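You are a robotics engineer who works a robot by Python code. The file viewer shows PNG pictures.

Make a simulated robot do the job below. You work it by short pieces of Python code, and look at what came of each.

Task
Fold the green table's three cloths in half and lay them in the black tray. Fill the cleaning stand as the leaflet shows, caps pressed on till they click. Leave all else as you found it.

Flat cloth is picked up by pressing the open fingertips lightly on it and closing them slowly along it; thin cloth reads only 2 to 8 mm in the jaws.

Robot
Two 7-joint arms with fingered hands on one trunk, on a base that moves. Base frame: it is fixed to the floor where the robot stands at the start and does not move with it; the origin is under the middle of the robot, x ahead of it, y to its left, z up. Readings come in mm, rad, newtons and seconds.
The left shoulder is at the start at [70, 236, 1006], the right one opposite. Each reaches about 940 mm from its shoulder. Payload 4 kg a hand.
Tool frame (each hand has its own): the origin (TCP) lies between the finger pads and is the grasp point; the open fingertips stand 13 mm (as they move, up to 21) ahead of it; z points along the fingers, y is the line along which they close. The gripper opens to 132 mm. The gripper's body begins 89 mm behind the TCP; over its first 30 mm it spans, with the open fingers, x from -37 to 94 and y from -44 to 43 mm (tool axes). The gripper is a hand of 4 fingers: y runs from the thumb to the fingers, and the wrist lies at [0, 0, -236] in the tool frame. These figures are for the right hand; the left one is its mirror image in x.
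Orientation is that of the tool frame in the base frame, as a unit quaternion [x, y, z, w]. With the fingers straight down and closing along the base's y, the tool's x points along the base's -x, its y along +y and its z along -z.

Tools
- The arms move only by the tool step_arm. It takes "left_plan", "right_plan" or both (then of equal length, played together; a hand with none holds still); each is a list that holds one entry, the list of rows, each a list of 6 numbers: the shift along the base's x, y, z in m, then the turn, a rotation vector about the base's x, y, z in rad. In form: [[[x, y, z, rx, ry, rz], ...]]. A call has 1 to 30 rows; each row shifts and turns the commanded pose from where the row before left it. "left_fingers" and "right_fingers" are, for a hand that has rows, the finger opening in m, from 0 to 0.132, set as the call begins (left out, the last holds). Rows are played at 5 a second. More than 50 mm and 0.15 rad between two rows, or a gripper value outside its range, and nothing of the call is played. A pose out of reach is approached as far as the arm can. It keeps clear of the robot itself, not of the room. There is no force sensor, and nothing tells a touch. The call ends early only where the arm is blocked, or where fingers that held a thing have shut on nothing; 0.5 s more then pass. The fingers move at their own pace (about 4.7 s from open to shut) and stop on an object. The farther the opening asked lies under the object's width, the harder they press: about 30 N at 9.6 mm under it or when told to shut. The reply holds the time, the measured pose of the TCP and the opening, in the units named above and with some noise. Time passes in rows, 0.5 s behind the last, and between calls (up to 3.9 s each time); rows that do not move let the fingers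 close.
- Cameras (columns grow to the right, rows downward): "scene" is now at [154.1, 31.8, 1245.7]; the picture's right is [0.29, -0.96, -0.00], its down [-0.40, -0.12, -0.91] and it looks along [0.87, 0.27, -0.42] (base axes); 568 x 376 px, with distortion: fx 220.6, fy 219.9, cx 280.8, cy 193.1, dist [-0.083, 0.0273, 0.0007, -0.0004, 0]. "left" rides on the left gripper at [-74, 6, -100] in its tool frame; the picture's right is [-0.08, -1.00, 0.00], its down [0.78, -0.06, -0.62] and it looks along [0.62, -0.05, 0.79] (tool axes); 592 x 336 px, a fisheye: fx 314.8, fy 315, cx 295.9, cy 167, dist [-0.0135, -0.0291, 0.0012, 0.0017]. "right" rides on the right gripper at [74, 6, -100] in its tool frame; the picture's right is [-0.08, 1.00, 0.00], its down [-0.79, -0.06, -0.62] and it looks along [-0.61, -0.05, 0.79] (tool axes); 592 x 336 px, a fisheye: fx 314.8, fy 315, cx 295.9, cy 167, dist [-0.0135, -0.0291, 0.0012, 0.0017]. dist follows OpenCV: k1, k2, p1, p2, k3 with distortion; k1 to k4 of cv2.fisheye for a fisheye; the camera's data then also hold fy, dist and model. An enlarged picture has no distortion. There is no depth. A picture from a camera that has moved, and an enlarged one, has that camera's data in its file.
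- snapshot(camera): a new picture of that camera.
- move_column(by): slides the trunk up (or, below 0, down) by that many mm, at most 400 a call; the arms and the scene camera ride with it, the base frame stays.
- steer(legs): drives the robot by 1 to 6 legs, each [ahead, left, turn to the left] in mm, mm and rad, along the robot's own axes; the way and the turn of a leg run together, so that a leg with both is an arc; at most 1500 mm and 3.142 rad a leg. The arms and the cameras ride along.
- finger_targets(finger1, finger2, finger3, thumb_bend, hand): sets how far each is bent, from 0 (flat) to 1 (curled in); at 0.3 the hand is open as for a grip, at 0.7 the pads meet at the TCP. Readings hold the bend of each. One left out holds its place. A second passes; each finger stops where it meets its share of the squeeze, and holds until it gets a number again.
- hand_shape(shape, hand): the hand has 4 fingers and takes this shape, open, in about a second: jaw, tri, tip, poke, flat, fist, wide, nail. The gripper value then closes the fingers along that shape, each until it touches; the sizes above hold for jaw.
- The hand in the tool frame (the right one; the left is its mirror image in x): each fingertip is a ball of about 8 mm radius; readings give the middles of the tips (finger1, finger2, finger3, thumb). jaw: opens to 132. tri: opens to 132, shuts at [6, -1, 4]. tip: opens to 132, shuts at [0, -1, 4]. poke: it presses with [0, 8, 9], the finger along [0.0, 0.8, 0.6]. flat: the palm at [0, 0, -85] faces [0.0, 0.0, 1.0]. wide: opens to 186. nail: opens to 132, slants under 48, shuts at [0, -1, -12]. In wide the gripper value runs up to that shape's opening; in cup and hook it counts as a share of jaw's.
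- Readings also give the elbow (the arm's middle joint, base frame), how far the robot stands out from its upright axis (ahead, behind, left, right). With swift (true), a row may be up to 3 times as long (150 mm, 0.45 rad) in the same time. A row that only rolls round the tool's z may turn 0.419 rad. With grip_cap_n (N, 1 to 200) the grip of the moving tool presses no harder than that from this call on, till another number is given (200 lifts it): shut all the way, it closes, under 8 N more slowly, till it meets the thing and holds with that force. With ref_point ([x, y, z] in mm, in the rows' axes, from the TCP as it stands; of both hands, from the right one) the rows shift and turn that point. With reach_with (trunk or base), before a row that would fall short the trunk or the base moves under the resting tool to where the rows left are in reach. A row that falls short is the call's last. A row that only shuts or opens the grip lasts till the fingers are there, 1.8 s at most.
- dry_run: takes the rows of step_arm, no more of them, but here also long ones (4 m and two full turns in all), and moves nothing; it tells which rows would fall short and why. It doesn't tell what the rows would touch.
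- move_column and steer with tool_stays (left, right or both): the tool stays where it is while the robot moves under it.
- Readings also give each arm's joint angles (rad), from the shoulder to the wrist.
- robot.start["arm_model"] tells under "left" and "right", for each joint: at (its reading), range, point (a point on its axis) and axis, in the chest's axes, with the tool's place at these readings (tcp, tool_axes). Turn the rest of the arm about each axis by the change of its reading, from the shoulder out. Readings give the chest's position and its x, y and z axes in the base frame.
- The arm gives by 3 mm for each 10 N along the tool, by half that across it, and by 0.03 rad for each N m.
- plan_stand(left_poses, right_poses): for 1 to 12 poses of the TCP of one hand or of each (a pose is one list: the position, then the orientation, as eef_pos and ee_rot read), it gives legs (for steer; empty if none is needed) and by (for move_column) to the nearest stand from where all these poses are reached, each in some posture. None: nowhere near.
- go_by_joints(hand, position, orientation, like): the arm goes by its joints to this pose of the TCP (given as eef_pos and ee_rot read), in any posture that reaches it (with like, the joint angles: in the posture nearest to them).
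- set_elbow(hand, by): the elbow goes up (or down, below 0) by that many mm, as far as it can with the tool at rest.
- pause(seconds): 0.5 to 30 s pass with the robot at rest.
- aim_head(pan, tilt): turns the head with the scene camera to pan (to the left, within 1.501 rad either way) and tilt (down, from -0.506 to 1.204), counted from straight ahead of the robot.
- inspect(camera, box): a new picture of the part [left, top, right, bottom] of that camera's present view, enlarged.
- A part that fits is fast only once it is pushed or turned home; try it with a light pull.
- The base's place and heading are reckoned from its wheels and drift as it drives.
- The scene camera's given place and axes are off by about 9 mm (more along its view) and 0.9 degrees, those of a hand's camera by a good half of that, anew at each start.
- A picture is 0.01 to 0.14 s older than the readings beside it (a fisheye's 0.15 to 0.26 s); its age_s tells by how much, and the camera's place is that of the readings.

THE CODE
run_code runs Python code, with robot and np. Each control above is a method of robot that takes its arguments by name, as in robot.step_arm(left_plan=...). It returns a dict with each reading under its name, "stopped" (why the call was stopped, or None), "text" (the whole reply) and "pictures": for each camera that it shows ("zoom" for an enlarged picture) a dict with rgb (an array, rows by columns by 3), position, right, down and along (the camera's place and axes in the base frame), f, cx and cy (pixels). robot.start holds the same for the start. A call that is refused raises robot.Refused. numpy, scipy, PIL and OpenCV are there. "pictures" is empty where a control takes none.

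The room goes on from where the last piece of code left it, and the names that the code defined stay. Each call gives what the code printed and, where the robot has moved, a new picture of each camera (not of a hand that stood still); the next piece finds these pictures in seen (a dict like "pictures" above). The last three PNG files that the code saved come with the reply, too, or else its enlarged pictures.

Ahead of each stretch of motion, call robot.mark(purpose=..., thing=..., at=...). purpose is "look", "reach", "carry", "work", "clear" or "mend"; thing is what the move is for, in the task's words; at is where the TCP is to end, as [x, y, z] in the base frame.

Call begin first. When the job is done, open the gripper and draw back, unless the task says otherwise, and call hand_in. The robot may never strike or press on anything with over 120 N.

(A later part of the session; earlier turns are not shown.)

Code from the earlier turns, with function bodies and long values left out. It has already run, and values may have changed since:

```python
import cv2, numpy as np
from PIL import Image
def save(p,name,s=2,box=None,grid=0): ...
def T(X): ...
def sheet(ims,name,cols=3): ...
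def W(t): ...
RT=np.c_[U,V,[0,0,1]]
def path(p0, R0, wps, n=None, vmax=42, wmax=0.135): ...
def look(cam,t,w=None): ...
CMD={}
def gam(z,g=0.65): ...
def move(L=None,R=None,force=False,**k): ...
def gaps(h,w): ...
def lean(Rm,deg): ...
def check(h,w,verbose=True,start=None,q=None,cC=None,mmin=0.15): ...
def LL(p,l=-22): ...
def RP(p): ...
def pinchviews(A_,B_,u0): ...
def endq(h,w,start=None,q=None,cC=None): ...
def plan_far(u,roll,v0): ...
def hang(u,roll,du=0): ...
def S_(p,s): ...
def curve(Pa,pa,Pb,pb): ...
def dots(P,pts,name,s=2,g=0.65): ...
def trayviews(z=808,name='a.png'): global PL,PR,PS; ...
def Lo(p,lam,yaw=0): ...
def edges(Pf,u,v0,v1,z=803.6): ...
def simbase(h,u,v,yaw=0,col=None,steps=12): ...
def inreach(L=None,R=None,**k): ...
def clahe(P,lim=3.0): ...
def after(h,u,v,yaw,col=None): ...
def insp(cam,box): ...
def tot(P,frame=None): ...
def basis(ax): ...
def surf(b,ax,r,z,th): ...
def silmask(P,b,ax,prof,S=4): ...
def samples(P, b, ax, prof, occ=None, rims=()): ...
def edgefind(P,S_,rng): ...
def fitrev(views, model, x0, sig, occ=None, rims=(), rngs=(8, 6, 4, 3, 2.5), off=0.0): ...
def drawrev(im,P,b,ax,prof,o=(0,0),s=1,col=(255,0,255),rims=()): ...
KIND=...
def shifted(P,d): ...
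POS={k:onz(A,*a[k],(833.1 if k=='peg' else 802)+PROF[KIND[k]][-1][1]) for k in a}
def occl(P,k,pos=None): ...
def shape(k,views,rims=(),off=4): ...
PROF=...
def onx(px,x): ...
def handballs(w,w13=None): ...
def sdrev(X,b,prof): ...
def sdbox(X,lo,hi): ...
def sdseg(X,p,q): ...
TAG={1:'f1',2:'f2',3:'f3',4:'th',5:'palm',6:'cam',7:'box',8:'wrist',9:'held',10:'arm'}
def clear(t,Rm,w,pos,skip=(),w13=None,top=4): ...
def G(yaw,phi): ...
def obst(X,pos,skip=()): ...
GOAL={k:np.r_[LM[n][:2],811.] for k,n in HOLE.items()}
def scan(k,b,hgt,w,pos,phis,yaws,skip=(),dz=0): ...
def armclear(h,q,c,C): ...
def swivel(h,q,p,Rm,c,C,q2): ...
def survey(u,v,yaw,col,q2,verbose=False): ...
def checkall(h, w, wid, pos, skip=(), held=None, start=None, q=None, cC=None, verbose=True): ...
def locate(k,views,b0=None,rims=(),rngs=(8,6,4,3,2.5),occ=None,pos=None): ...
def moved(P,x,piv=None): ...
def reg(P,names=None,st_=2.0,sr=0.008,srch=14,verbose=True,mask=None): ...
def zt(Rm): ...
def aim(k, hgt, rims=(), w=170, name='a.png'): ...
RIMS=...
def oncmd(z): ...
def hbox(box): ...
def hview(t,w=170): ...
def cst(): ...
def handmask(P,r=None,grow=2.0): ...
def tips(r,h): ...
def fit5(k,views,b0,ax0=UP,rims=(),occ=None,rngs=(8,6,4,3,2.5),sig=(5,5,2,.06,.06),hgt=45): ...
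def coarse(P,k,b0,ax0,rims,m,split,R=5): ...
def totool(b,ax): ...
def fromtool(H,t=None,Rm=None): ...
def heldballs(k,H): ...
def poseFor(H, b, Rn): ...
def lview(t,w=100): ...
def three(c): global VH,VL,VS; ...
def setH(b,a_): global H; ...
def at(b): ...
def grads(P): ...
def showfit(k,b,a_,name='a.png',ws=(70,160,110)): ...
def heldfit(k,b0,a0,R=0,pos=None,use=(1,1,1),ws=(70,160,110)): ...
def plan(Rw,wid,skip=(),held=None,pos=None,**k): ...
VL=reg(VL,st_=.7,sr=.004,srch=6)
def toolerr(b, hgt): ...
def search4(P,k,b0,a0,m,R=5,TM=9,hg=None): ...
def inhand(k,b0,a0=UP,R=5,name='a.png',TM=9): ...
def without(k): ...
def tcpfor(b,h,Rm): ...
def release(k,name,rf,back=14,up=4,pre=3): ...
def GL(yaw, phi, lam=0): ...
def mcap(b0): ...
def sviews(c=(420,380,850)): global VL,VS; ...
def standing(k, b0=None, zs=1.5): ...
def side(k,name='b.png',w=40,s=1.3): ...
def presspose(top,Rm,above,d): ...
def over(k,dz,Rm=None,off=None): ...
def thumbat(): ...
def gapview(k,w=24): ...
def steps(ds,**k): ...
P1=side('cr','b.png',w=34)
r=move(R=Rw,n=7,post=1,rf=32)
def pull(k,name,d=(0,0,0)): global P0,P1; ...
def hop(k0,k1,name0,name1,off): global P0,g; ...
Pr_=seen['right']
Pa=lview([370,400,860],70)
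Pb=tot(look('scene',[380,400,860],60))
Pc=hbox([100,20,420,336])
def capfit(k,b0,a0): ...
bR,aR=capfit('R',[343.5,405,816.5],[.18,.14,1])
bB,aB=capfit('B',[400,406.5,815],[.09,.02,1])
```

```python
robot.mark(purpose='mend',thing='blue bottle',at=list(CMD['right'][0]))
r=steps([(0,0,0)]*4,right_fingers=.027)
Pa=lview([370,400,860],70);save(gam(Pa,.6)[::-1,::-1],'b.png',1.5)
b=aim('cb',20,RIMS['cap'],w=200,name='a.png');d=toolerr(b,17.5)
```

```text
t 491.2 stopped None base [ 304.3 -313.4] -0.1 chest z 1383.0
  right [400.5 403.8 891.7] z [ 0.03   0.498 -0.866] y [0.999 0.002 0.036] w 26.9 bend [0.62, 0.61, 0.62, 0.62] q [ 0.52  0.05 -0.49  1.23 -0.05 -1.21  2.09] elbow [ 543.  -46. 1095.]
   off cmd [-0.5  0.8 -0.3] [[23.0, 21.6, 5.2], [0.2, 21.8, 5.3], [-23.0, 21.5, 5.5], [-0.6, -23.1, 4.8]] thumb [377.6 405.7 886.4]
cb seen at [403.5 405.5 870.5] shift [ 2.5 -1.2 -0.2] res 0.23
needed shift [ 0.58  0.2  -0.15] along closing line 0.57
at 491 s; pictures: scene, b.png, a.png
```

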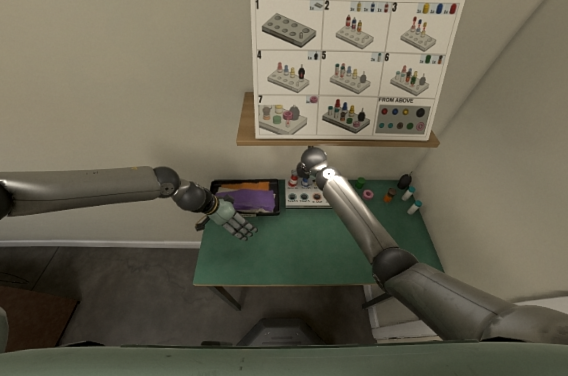

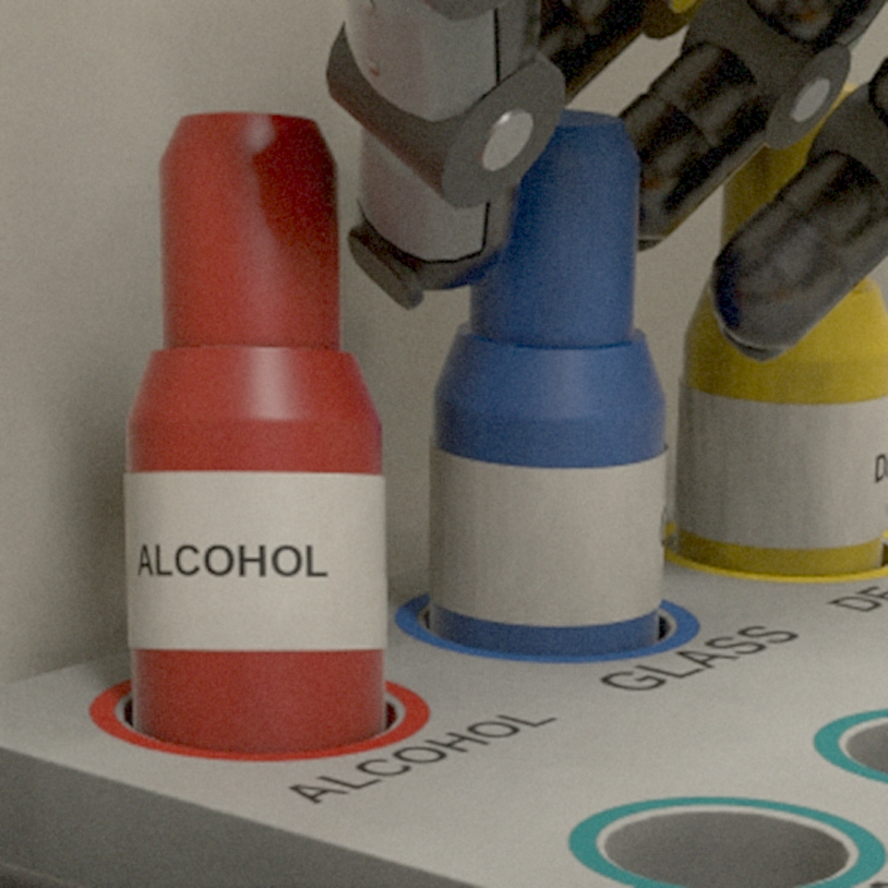

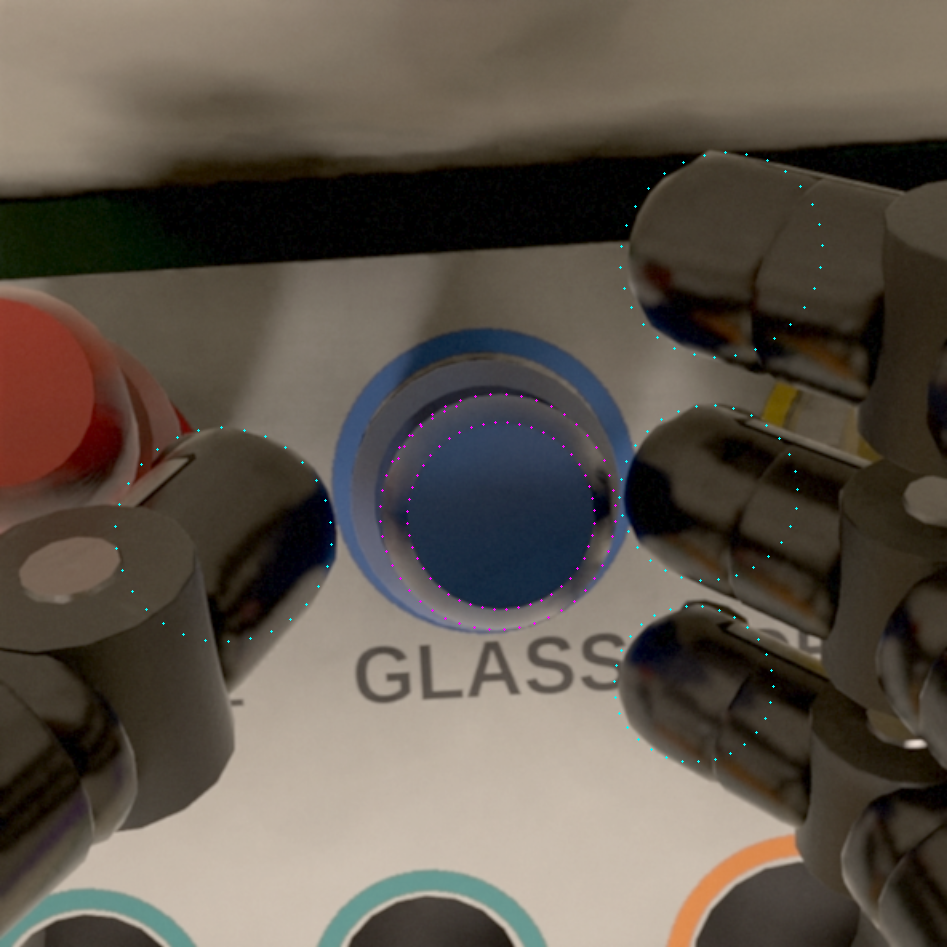

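```python
P0=side('cb','b.png',w=34)
def pull(k,name,d=(0,0,0),npre=3):
    global P0,P1
    robot.mark(purpose='work',thing=name,at=list(CMD['right'][0]+[0,0,5]))
    r=steps([d]+[(0,0,0)]*npre+[(0,0,2.5),(0,0,2.5)],right_fingers=.0165,grip_cap_n=12)
    P1=side(k,'b.png',w=34);sheet([gam(P,.6)[::-1,::-1] for P in (P0,P1)],'b.png',2)
pull('cb','blue cap',(0.6,0,0),2)
```

```text
t 493.1 stopped None base [ 304.3 -313.4] -0.1 chest z 1383.0
  right [401.1 404.3 896.4] z [ 0.03   0.498 -0.866] y [0.999 0.002 0.036] w 16.4 bend [0.66, 0.64, 0.66, 0.65] q [ 0.52  0.05 -0.48  1.24 -0.05 -1.22  2.09] elbow [ 543.  -46. 1095.]
   off cmd [-0.5  1.2 -0.6] [[23.3, 15.6, 4.8], [0.1, 18.1, 6.0], [-22.7, 14.8, 4.3], [0.4, -16.7, 2.7]] thumb [384.5 406.  893.7]
at 493 s; pictures: scene, right, b.png
```

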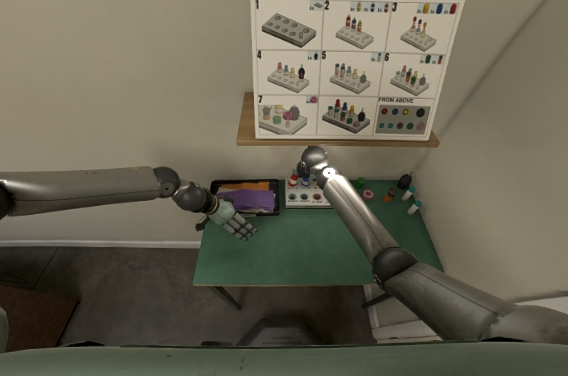

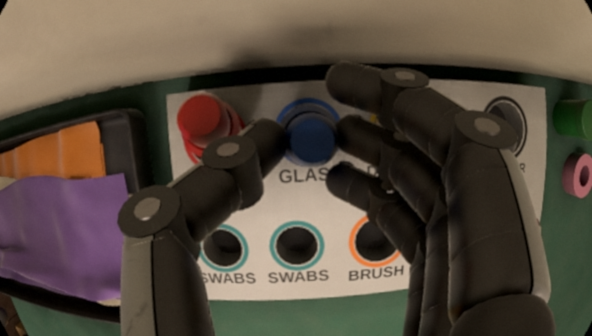

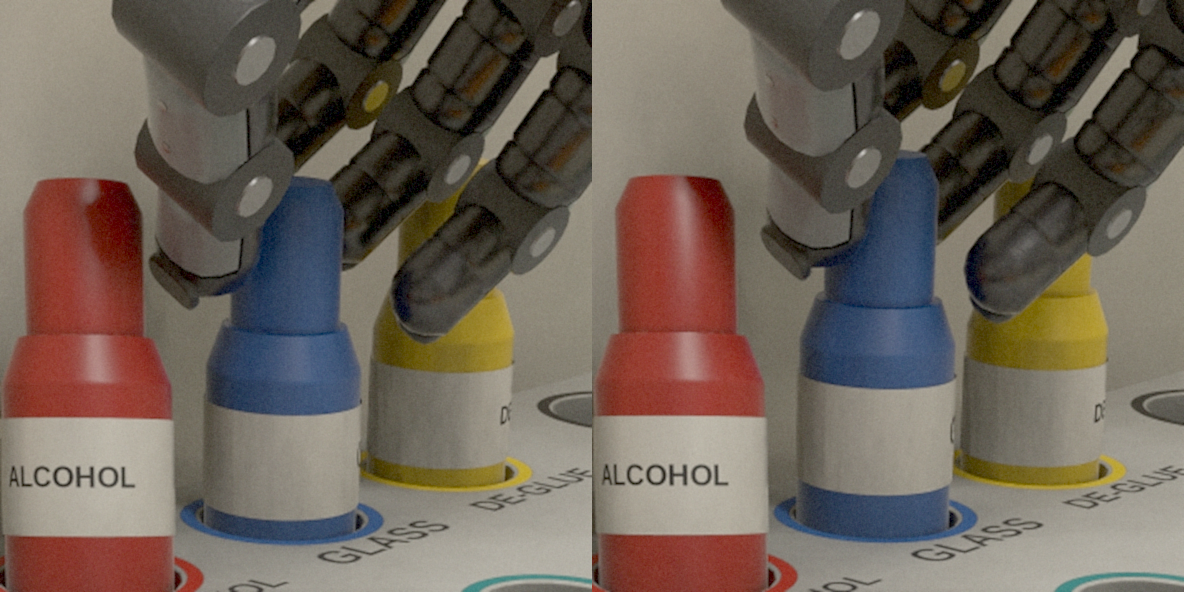

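```python
r=steps([(0,0,-3),(0,0,-2.5)])
robot.mark(purpose='clear',thing='blue cap',at=list(CMD['right'][0]))
r=steps([(0,0,0)],right_fingers=.028,grip_cap_n=200)
def lagcheck(Rw,wid,pos,skip=(),held=None,tau=.2,extra=None,**k):
    # clearance along the path as the arm will really run it (first-order lag on the rows)
    PP,RR=path(*CMD['right'],[(W(t),Rm) for t,Rm in Rw],**k);S=handballs(wid)
    if held is not None: S=np.r_[S,held]
    X0=np.array([S[:,:3]@(RT.T@Rm).T+T(p) for p,Rm in zip(PP,RR.as_matrix())]);X0=np.concatenate([X0]+[X0[-1:]]*3);X=X0[0].copy();best={}
    for i in range(len(X0)-1):
        for s in np.arange(1,9)/8:
            X+=(X0[i]+s*(X0[i+1]-X0[i])-X)*(1-np.exp(-.025/tau))
            D=obst(X,pos,skip)
            if extra: D.update(extra(X))
            for o,d in D.items():
                d=d-S[:,3];j=d.argmin()
                if o not in best or d[j]<best[o][0]: best[o]=(round(float(d[j]),1),o,TAG[int(S[j,4])],i)
    o=sorted(best.values())[:5];print('  lagged',len(PP)-1,'rows',o);return o[0][0]
three([360,406,870]);bR,aR=capfit('R',bR,aR);showfit('R',bR,aR,'a.png',ws=(90,260,200))
```

```text
t 494.2 stopped None base [ 304.3 -313.4] -0.1 chest z 1383.0
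  right [401.4 403.9 891.6] z [ 0.03   0.501 -0.865] y [0.999 0.002 0.036] w 16.8 bend [0.65, 0.64, 0.66, 0.65] q [ 0.52  0.05 -0.49  1.23 -0.05 -1.21  2.08] elbow [ 543.  -46. 1094.]
   off cmd [-0.2  0.8  0.1] [[23.3, 15.6, 4.8], [0.1, 18.1, 6.0], [-22.2, 15.5, 4.8], [0.4, -16.7, 2.7]] thumb [384.8 405.5 888.9]
t 495.6 stopped None base [ 304.3 -313.4] -0.1 chest z 1383.0
  right [401.5 403.6 891. ] z [ 0.032  0.499 -0.866] y [0.999 0.001 0.037] w 28.3 bend [0.62, 0.61, 0.62, 0.61] q [ 0.52  0.05 -0.49  1.23 -0.05 -1.21  2.08] elbow [ 543.  -47. 1094.]
   off cmd [-0.1  0.5 -0.5] [[23.0, 22.0, 5.4], [-0.2, 22.1, 4.4], [-24.0, 21.1, 5.2], [-0.6, -22.8, 3.3]] thumb [378.9 404.7 887. ]
reg [-0.2  0.3  0. ] [-0.02  0.02  0.06] pts {'alc': 26, 'gla': 7, 'deg': 0, 'blo': 0, 'sw1': 60, 'sw2': 60, 'bru': 60, 'pol': 0} res 0.26
reg [ 0.2 -0.7 -0.1] [ 0.01 -0.02 -0.02] pts {'alc': 41, 'gla': 21, 'deg': 19, 'blo': 42, 'sw1': 60, 'sw2': 60, 'bru': 48, 'pol': 22} res 0.30
reg [-1.7  0.6 -0.1] [-0.17  0.15  0.37] pts {'alc': 4, 'gla': 7, 'deg': 0, 'blo': 0, 'sw1': 35, 'sw2': 60, 'bru': 28, 'pol': 0} res 0.17
R base [343.9 405.2 814.2] tilt [7.9 8.1] top [355.7 417.3 897.8] 0.53
at 496 s; pictures: scene, right, a.png
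```

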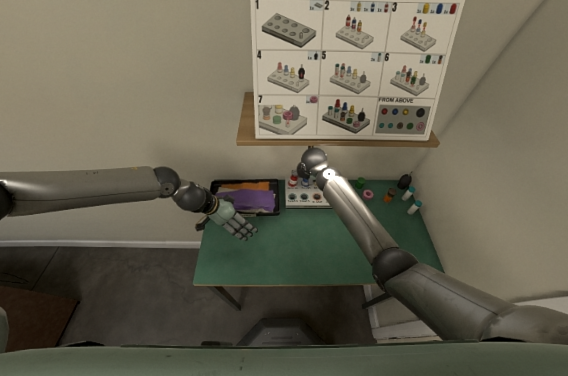

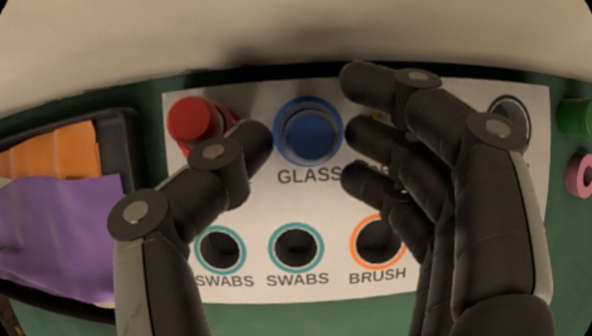

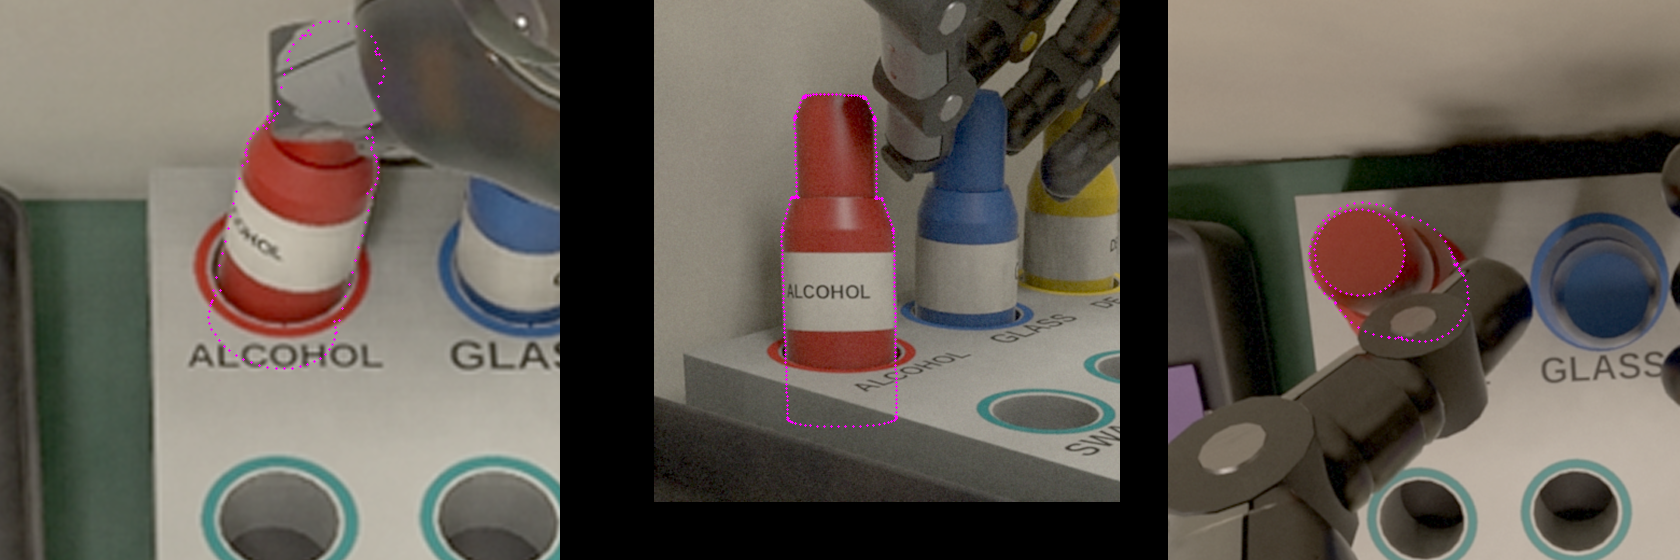

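```python
cR=bR+77*aR;print(cR)
pos=dict(POS);pos['cr']=np.r_[cR[:2]+[1,1],873.];pos['red']=np.r_[(bR+45*aR)[:2],814.]
Rg=GL(-4,34,2);t=T(CMD['right'][0]);Rc=CMD['right'][1]
g=tcpfor(cR+[2.3,-1.2,-.5],0,Rg)
Rw=[(t+[0,-2,14],Rc),(t+[0,-4,26],GL(0,31.5,2)),(t+[-12,-2,30],GL(-1,33,2)),(g+[12,-3,27],Rg),(g+[1,-1,24],Rg),(g+[1,0,13],Rg)]
ok,cl=plan(Rw,29,pos=pos,vmax=12);cl=lagcheck(Rw,29,pos,vmax=12)
checkall('right',[(g,Rg)],29,pos,start=(W(Rw[-1][0]),Rg))
```

```text
[354.578 416.152 889.656]
right OK shelf gap 71, wall gap 329, err 0.0, margin 0.42 (j2) end [ 0.59  0.02 -0.67  1.16  0.11 -1.18  2.18] marg 0.42 elbow [ 526.  -26. 1108.] j5 [ 377.  213. 1094.]
  clear [(3.3, 'cb', 'th', [402, 403, 894]), (3.5, 'cr', 'th', [402, 403, 892]), (8.8, 'red', 'th', [356, 413, 906]), (9.7, 'blue', 'th', [402, 403, 892]), (11.1, 'cy', 'f2', [402, 403, 892])]
every row is in reach
  lagged 9 rows [(3.3, 'cb', 'th', 1), (3.5, 'cr', 'th', 0), (8.8, 'red', 'th', 10), (9.7, 'blue', 'th', 0), (11.2, 'cy', 'f2', 0)]
  clear [(1.7, 'cb', 'f2', [355, 413, 893]), (3.6, 'cr', 'f2', [355, 413, 893]), (5.7, 'red', 'th', [355, 413, 893]), (8.3, 'blue', 'f3', [355, 413, 893]), (12.2, 'back', 'f1', [355, 413, 893])]
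at 496 s; pictures: scene
```

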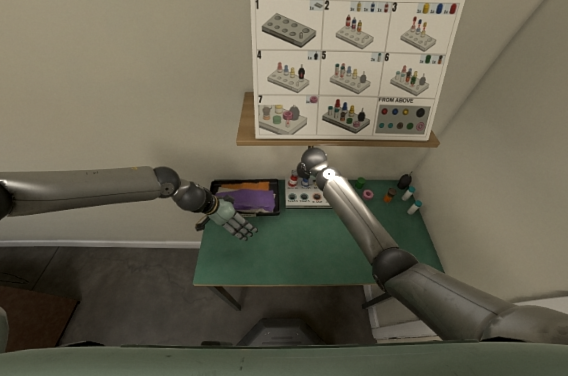

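```python
robot.mark(purpose='mend',thing='red bottle',at=list(W(g)))
r=move(R=Rw,vmax=12,post=1)
three([360,406,870]);bR,aR=capfit('R',bR,aR);showfit('R',bR,aR,'a.png',ws=(90,260,200))
cR=bR+77*aR;print(cR,VH['_x'][:3])
```

```text
t 497.8 stopped None base [ 304.3 -313.4] -0.1 chest z 1383.0
  right [355.  413.7 905.2] z [ 0.07   0.558 -0.827] y [ 0.997 -0.07   0.038] w 28.8 bend [0.62, 0.61, 0.62, 0.61] q [ 0.58  0.02 -0.67  1.17  0.14 -1.19  2.15] elbow [ 526.  -30. 1106.]
   off cmd right [-0.8  1.1 -0.6] rot [ 0.17 -0.16 -0.02] [[23.0, 22.0, 5.4], [-0.2, 22.1, 4.4], [-24.0, 21.1, 5.2], [-0.6, -22.8, 3.3]]
reg [-1.1 -0.5  0.9] [-0.01 -0.03  0.03] pts {'alc': 7, 'gla': 2, 'deg': 2, 'blo': 42, 'sw1': 60, 'sw2': 39, 'bru': 0, 'pol': 0} res 0.21
reg [-0.  -0.6 -0.1] [ 0.01 -0.01 -0.03] pts {'alc': 28, 'gla': 26, 'deg': 20, 'blo': 51, 'sw1': 60, 'sw2': 59, 'bru': 46, 'pol': 22} res 0.30
reg [-2.7  1.5  2.2] [-0.23 -0.02  0.18] pts {'alc': 24, 'gla': 0, 'deg': 0, 'blo': 0, 'sw1': 60, 'sw2': 35, 'bru': 0, 'pol': 0} res 0.13
R base [342.8 403.7 814.4] tilt [8.4 9.3] top [355.3 417.5 897.7] 0.49
[354.061 416.159 889.574] [-2.677  1.511  2.23 ]
at 498 s; pictures: scene, right, a.png
```

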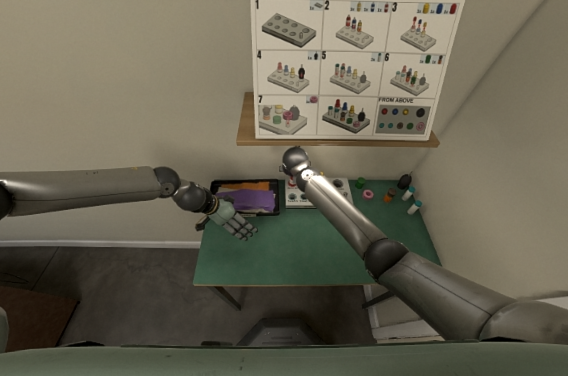

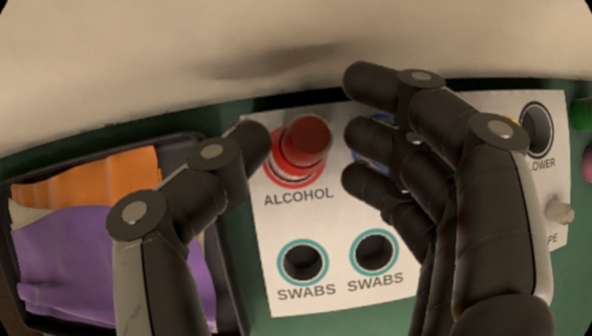

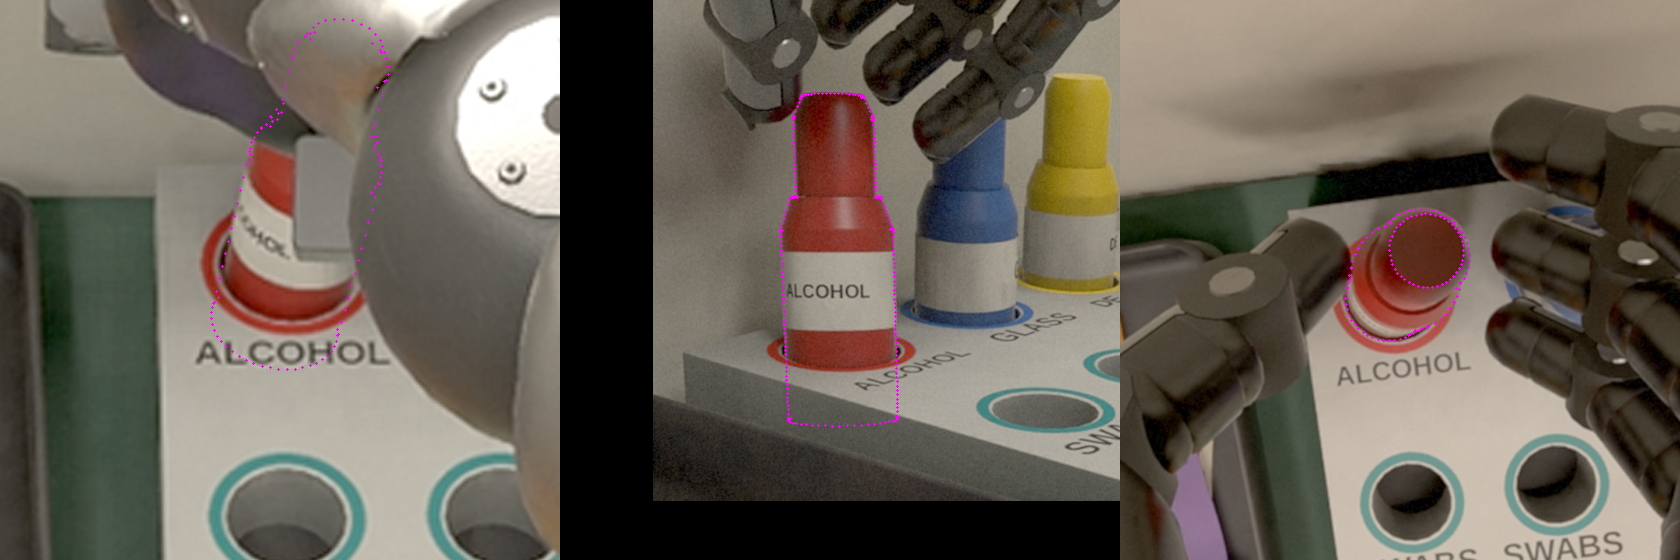

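```python
g=tcpfor(cR+[2.7,-1.4,-2.5],0,Rg);print(g-T(CMD['right'][0]))
r=move(R=[(g+[.5,.5,6],Rg),(g,Rg)],n=3)
r=steps([(0,0,0)]*3+[(-2.6,-3.1,.7),(-2.7,-3.1,.7),(-2.6,-3.0,.7)],right_fingers=.0165,grip_cap_n=12)
three([360,406,870]);bR2,aR2=capfit('R',[345.3,406.6,814],[0,0,1]);showfit('R',bR2,aR2,'a.png',ws=(90,260,200))
P1=side('cr','b.png',w=34)
```

```text
[ -1.117  -0.193 -15.082]
t 498.8 stopped None base [ 304.3 -313.4] -0.1 chest z 1383.1
  right [352.9 414.  894.9] z [ 0.075  0.561 -0.824] y [ 0.997 -0.071  0.043] w 29.0 bend [0.62, 0.61, 0.62, 0.61] q [ 0.59  0.01 -0.68  1.13  0.15 -1.16  2.15] elbow [ 522.  -28. 1107.]
   off cmd right [-1.8  1.6  4.2] rot [ 0.36 -0.49 -0.04] [[23.0, 22.0, 5.4], [0.3, 22.8, 4.9], [-24.0, 21.1, 5.2], [-0.6, -22.8, 3.3]]
t 500.9 stopped None base [ 304.3 -313.4] -0.1 chest z 1382.7
  right [346.6 404.  891.8] z [ 0.07   0.558 -0.827] y [ 0.997 -0.07   0.038] w 16.6 bend [0.65, 0.64, 0.66, 0.65] q [ 0.56  0.01 -0.7   1.16  0.17 -1.17  2.16] elbow [ 523.  -35. 1102.]
   off cmd [-0.1  0.8 -1. ] [[23.2, 16.0, 5.4], [-0.3, 18.1, 5.6], [-22.9, 14.5, 4.8], [-0.1, -16.9, 2.9]] thumb [330.  406.7 888.7]
reg [-1.2 -0.7  1.4] [-0.02 -0.04  0.05] pts {'alc': 0, 'gla': 1, 'deg': 0, 'blo': 52, 'sw1': 52, 'sw2': 7, 'bru': 3, 'pol': 0} res 0.22
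reg [ 0.3 -0.8 -0.2] [ 0.03 -0.04 -0.06] pts {'alc': 16, 'gla': 29, 'deg': 19, 'blo': 51, 'sw1': 60, 'sw2': 59, 'bru': 47, 'pol': 22} res 0.32
reg [-1.9  0.3 -0.1] [ 0.    0.09 -0.02] pts {'alc': 8, 'gla': 0, 'deg': 0, 'blo': 0, 'sw1': 60, 'sw2': 13, 'bru': 0, 'pol': 0} res 0.14
R base [348.9 410.9 811.4] tilt [-1.4 -4.2] top [346.7 404.6 896.4] 0.45
at 501 s; pictures: scene, right, a.png, b.png
```

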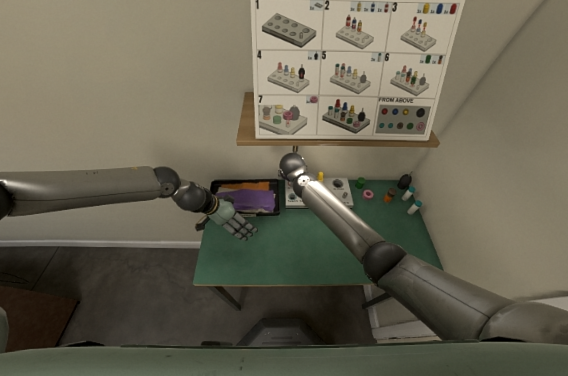

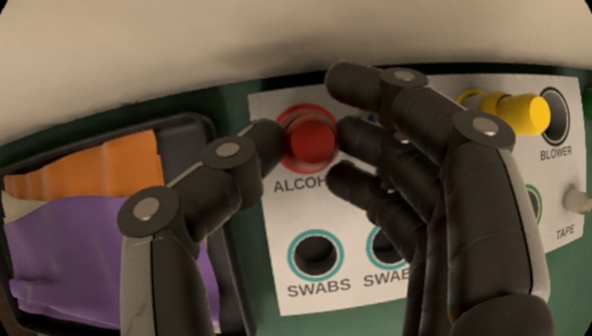

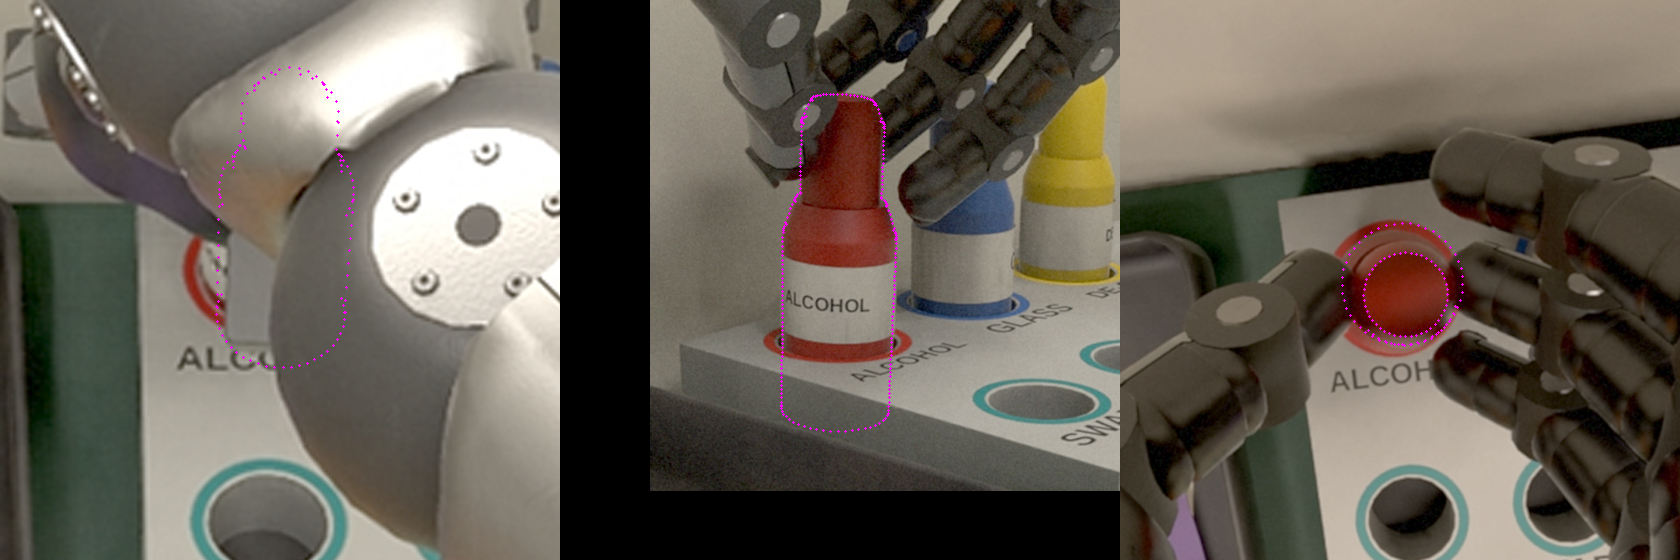

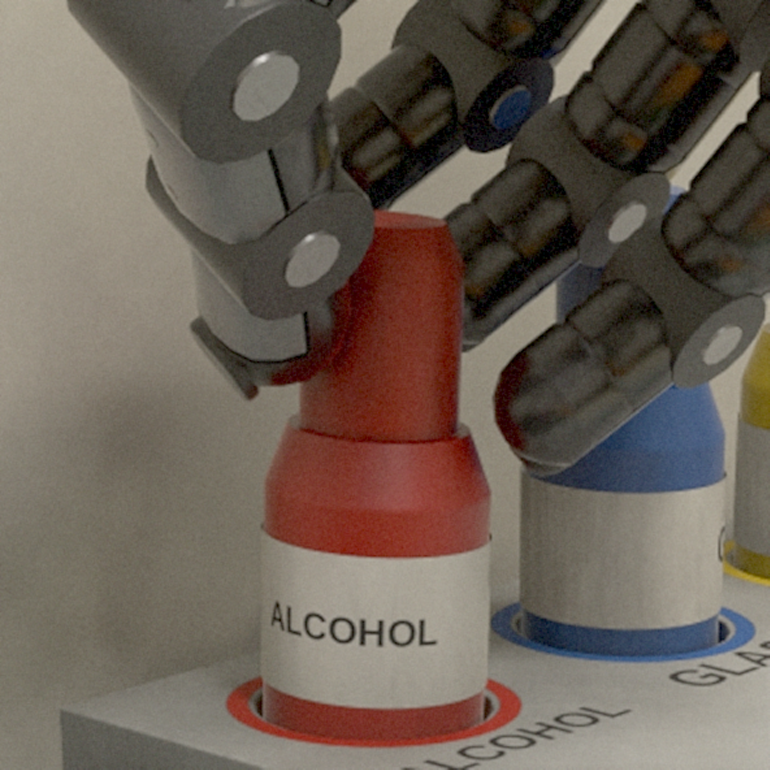

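```python
P0=P1
robot.mark(purpose='work',thing='red cap',at=list(CMD['right'][0]+[0,0,4]))
r=steps([(-.2,.7,2.2),(-.2,.5,2.2)])
P1=side('cr','b.png',w=34);sheet([gam(P,.6)[::-1,::-1] for P in (P0,P1)],'b.png',2)
```

```text
t 502.1 stopped None base [ 304.3 -313.4] -0.1 chest z 1382.1
  right [345.8 405.2 896.2] z [ 0.072  0.557 -0.827] y [ 0.997 -0.072  0.039] w 17.2 bend [0.65, 0.64, 0.66, 0.65] q [ 0.58  0.02 -0.71  1.17  0.13 -1.18  2.2 ] elbow [ 526.  -32. 1104.]
   off cmd [-0.5  0.8 -1. ] [[23.2, 16.0, 5.4], [-0.3, 18.1, 5.6], [-22.9, 14.5, 4.8], [-0.1, -16.9, 2.9]] thumb [329.2 408.  893.1]
at 502 s; pictures: scene, right, b.png
```

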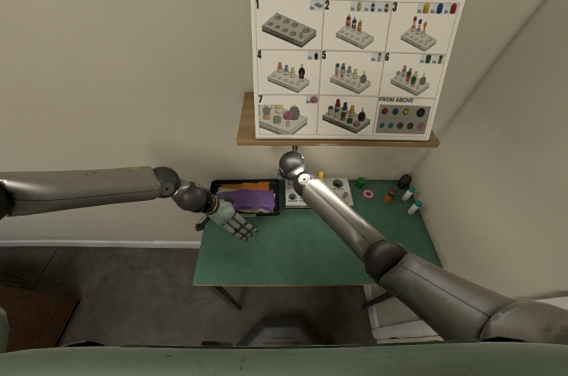

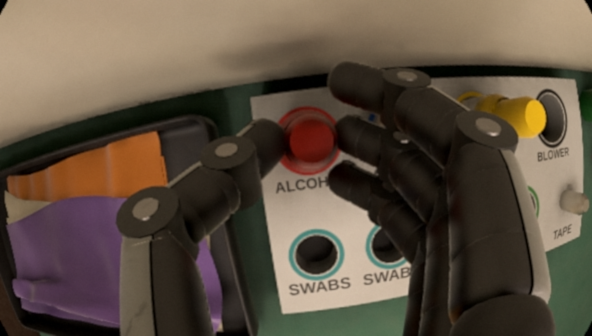

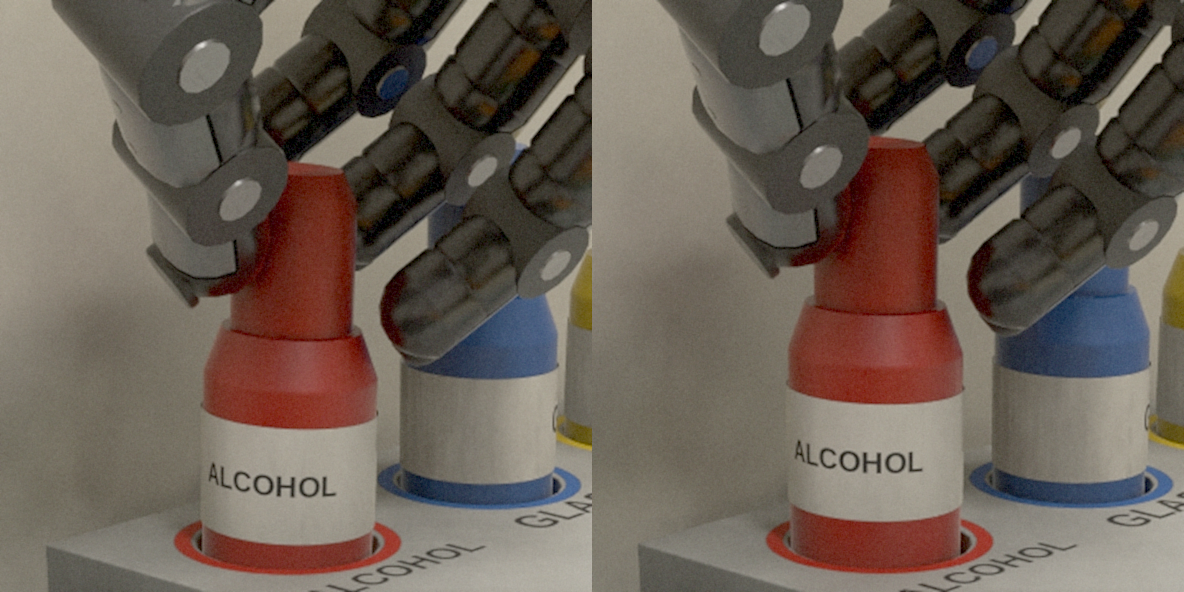

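```python
r=steps([(0.2,0,-2.6),(0.2,0,-2.4)])
robot.mark(purpose='clear',thing='red cap',at=list(CMD['right'][0]+[0,0,25]))
r=steps([(0,0,0)],right_fingers=.030,grip_cap_n=200)
t=T(CMD['right'][0]);Rc=CMD['right'][1];Rg=GL(2,31,2)
g=tcpfor(POS['cy']+[1.2,-1.0,-1],17.5,Rg)
Rw=[(t+[0,-5,14],Rc),(t+[1,-14,28],Rc),(t+[22,-24,31],GL(-2,34,2)),(g+[-24,-24,31],GL(1,33,2)),(g+[-2,-14,27],GL(2,32,2)),(g+[0,-7,17],Rg),(g+[0,-4,11],Rg)]
ok,cl=plan(Rw,30,vmax=17);cl=lagcheck(Rw,30,POS,vmax=17)
P1=side('cr','b.png',w=34)
```

```text
t 502.9 stopped None base [ 304.3 -313.4] -0.1 chest z 1382.3
  right [345.6 405.8 892.1] z [ 0.07   0.558 -0.827] y [ 0.997 -0.07   0.038] w 16.8 bend [0.65, 0.64, 0.66, 0.65] q [ 0.58  0.02 -0.71  1.16  0.14 -1.17  2.2 ] elbow [ 525.  -32. 1104.]
   off cmd [-1.2  1.4 -0.1] [[23.2, 16.0, 5.4], [-0.3, 18.1, 5.6], [-22.9, 14.5, 4.8], [-0.1, -16.9, 2.9]] thumb [328.9 408.5 889. ]
t 504.3 stopped None base [ 304.3 -313.4] -0.1 chest z 1382.2
  right [345.9 405.7 891.8] z [ 0.07   0.558 -0.827] y [ 0.997 -0.07   0.038] w 29.6 bend [0.61, 0.61, 0.61, 0.61] q [ 0.58  0.02 -0.71  1.16  0.13 -1.17  2.2 ] elbow [ 525.  -32. 1104.]
   off cmd [-0.9  1.3 -0.4] [[23.0, 21.5, 5.1], [0.1, 23.2, 5.4], [-23.4, 22.0, 4.9], [-1.2, -23.8, 4.5]] thumb [322.4 408.9 886.5]
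right OK shelf gap 70, wall gap 309, err 0.1, margin 0.41 (j2) end [ 0.44  0.1  -0.33  1.33 -0.15 -1.21  2.  ] marg 0.50 elbow [ 564.  -65. 1082.] j5 [ 488.  206. 1095.]
  clear [(3.6, 'cr', 'th', [347, 404, 895]), (6.2, 'cy', 'f2', [458, 399, 902]), (9.6, 'cb', 'f2', [347, 404, 892]), (10.3, 'red', 'th', [347, 404, 892]), (13.1, 'shelf', 'wrist', [438, 379, 922])]
every row is in reach
  lagged 11 rows [(3.6, 'cr', 'th', 0), (6.2, 'cy', 'f2', 13), (9.6, 'cb', 'f2', 0), (10.3, 'red', 'th', 0), (13.3, 'shelf', 'wrist', 8)]
at 504 s; pictures: scene, right, b.png
```

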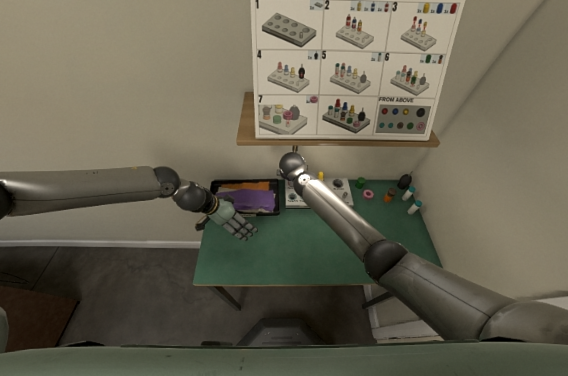

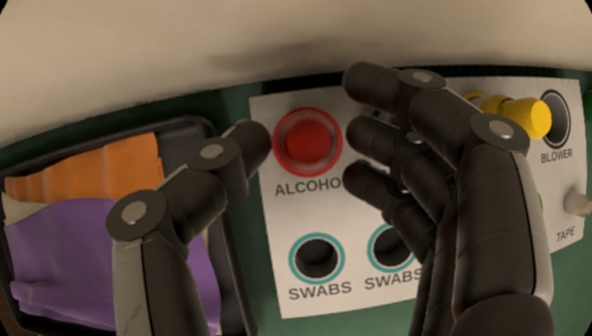

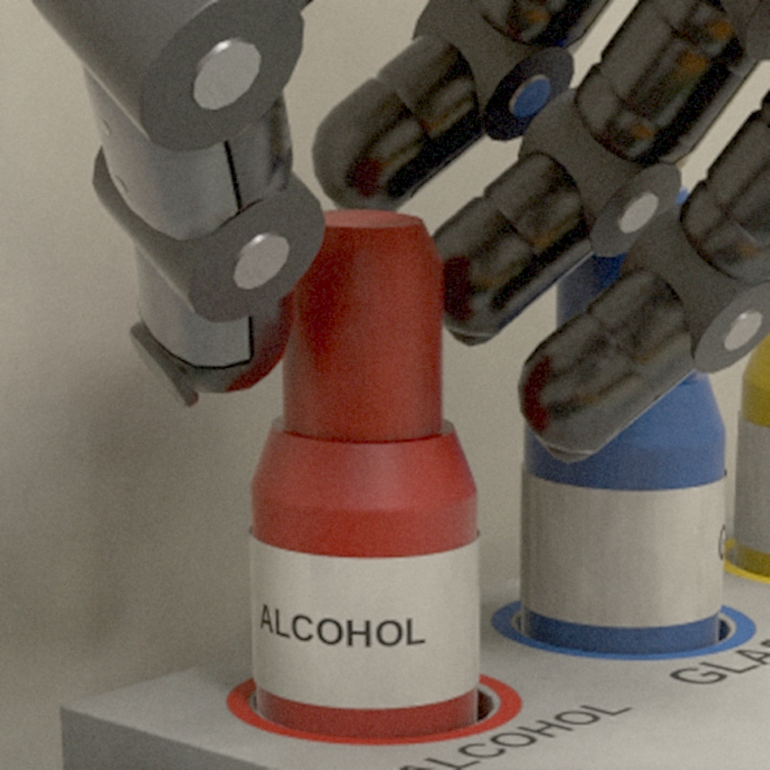

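```python
robot.mark(purpose='reach',thing='yellow cap',at=list(W(g)))
r=move(R=Rw,vmax=17,post=1)
b=aim('cy',20,RIMS['cap'],w=130,name='a.png');d=toolerr(b,17.5)
if abs(r['right_eef_pos'][2]-CMD['right'][0][2])<2 and np.linalg.norm((b-POS['cy'])[:2])<4.5:
    g=tcpfor(np.r_[b[:2],869.7],17.5,Rg)
    r=move(R=[(g+[0,-1.5,5],Rg),(g,Rg)],n=2)
    b=aim('cy',20,RIMS['cap'],w=130,name='a.png');d=toolerr(b,17.5)
P0=side('cb','b.png',w=34)
```

```text
t 506.9 stopped None base [ 304.3 -313.4] -0.1 chest z 1382.5
  right [457.8 399.8 902.1] z [ 0.01   0.519 -0.855] y [0.999 0.038 0.034] w 30.0 bend [0.61, 0.61, 0.61, 0.61] q [ 0.44  0.1  -0.32  1.35 -0.14 -1.21  1.99] elbow [ 564.  -68. 1081.]
   off cmd right [0.2 1.2 0.1] rot [0.21 0.05 0.16] [[23.0, 21.5, 5.1], [0.1, 23.2, 5.4], [-23.4, 22.0, 4.9], [0.2, -25.1, 3.3]]
cy seen at [459.6 406.2 869.5] shift [ 1.3  0.2 -1.2] res 0.27
needed shift [  0.1    5.25 -11.19] along closing line -0.11
t 507.7 stopped None base [ 304.3 -313.4] -0.1 chest z 1382.5
  right [457.3 405.1 890.9] z [ 0.01   0.519 -0.855] y [0.999 0.038 0.034] w 30.0 bend [0.61, 0.61, 0.61, 0.61] q [ 0.45  0.1  -0.34  1.3  -0.13 -1.17  1.99] elbow [ 563.  -64. 1083.]
   off cmd right [-0.4  1.3 -0.1] rot [0.21 0.05 0.16] [[23.0, 21.5, 5.1], [0.1, 23.2, 5.4], [-23.4, 22.0, 4.9], [0.2, -25.1, 3.3]]
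cy seen at [459.  405.8 869.3] shift [ 0.7 -0.1 -1.4] res 0.27
needed shift [-0.55 -0.36 -0.37] along closing line -0.57
at 508 s; pictures: scene, right, a.png, b.png
```

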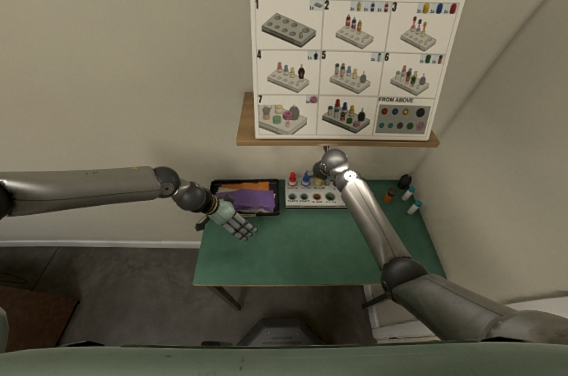

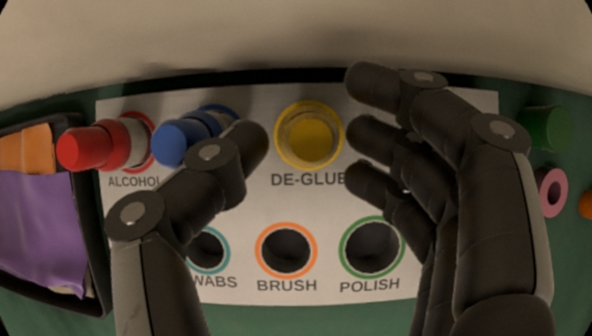

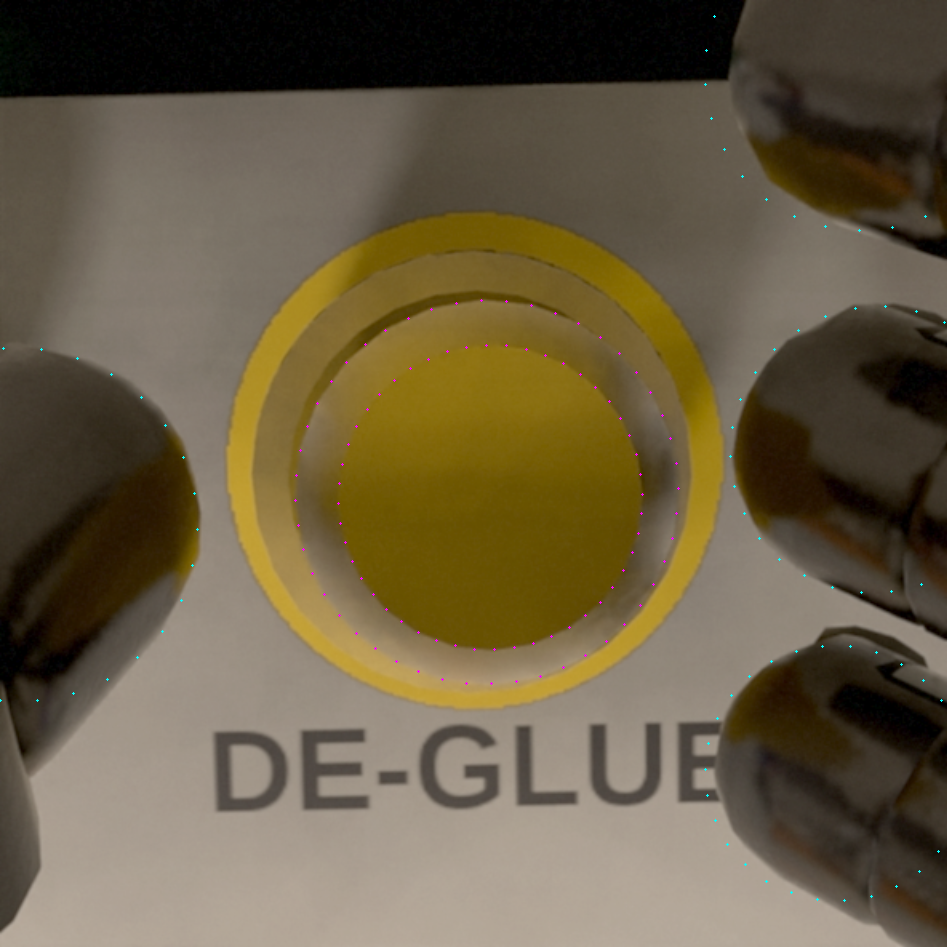

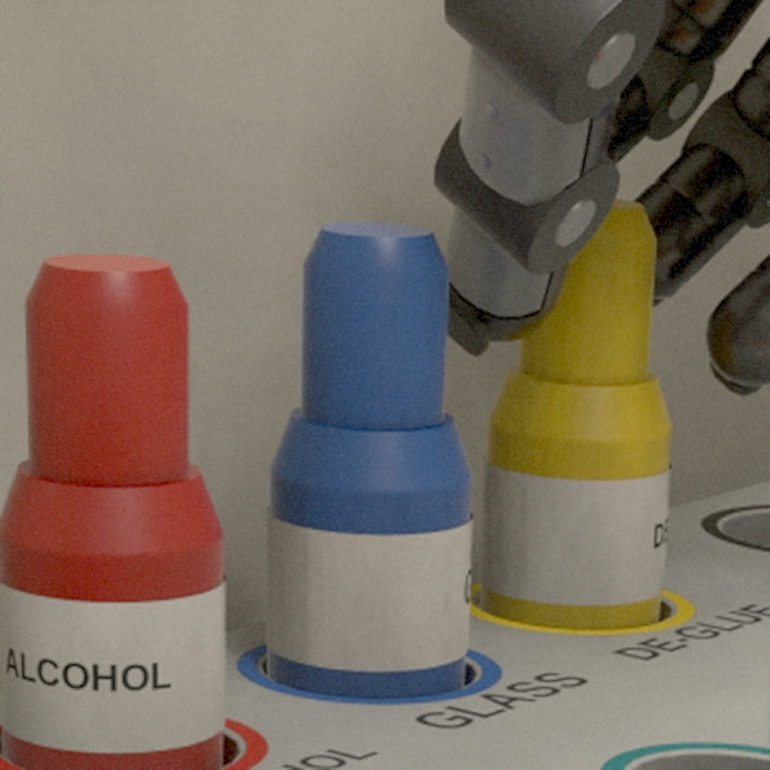

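```python
P0=side('cy','b.png',w=34)
pull('cy','yellow cap',(-0.6,-.4,0),3)
```

```text
t 509.8 stopped None base [ 304.3 -313.4] -0.1 chest z 1382.5
  right [457.  404.8 895.1] z [ 0.01   0.519 -0.855] y [0.999 0.038 0.034] w 16.8 bend [0.66, 0.65, 0.65, 0.64] q [ 0.45  0.1  -0.33  1.31 -0.13 -1.18  1.98] elbow [ 563.  -64. 1083.]
   off cmd [-0.1  1.4 -0.9] [[23.4, 14.7, 5.6], [0.1, 17.5, 5.7], [-23.0, 16.2, 4.9], [-0.2, -18.0, 2.7]] thumb [439.1 405.4 892.1]
at 510 s; pictures: scene, right, b.png
```

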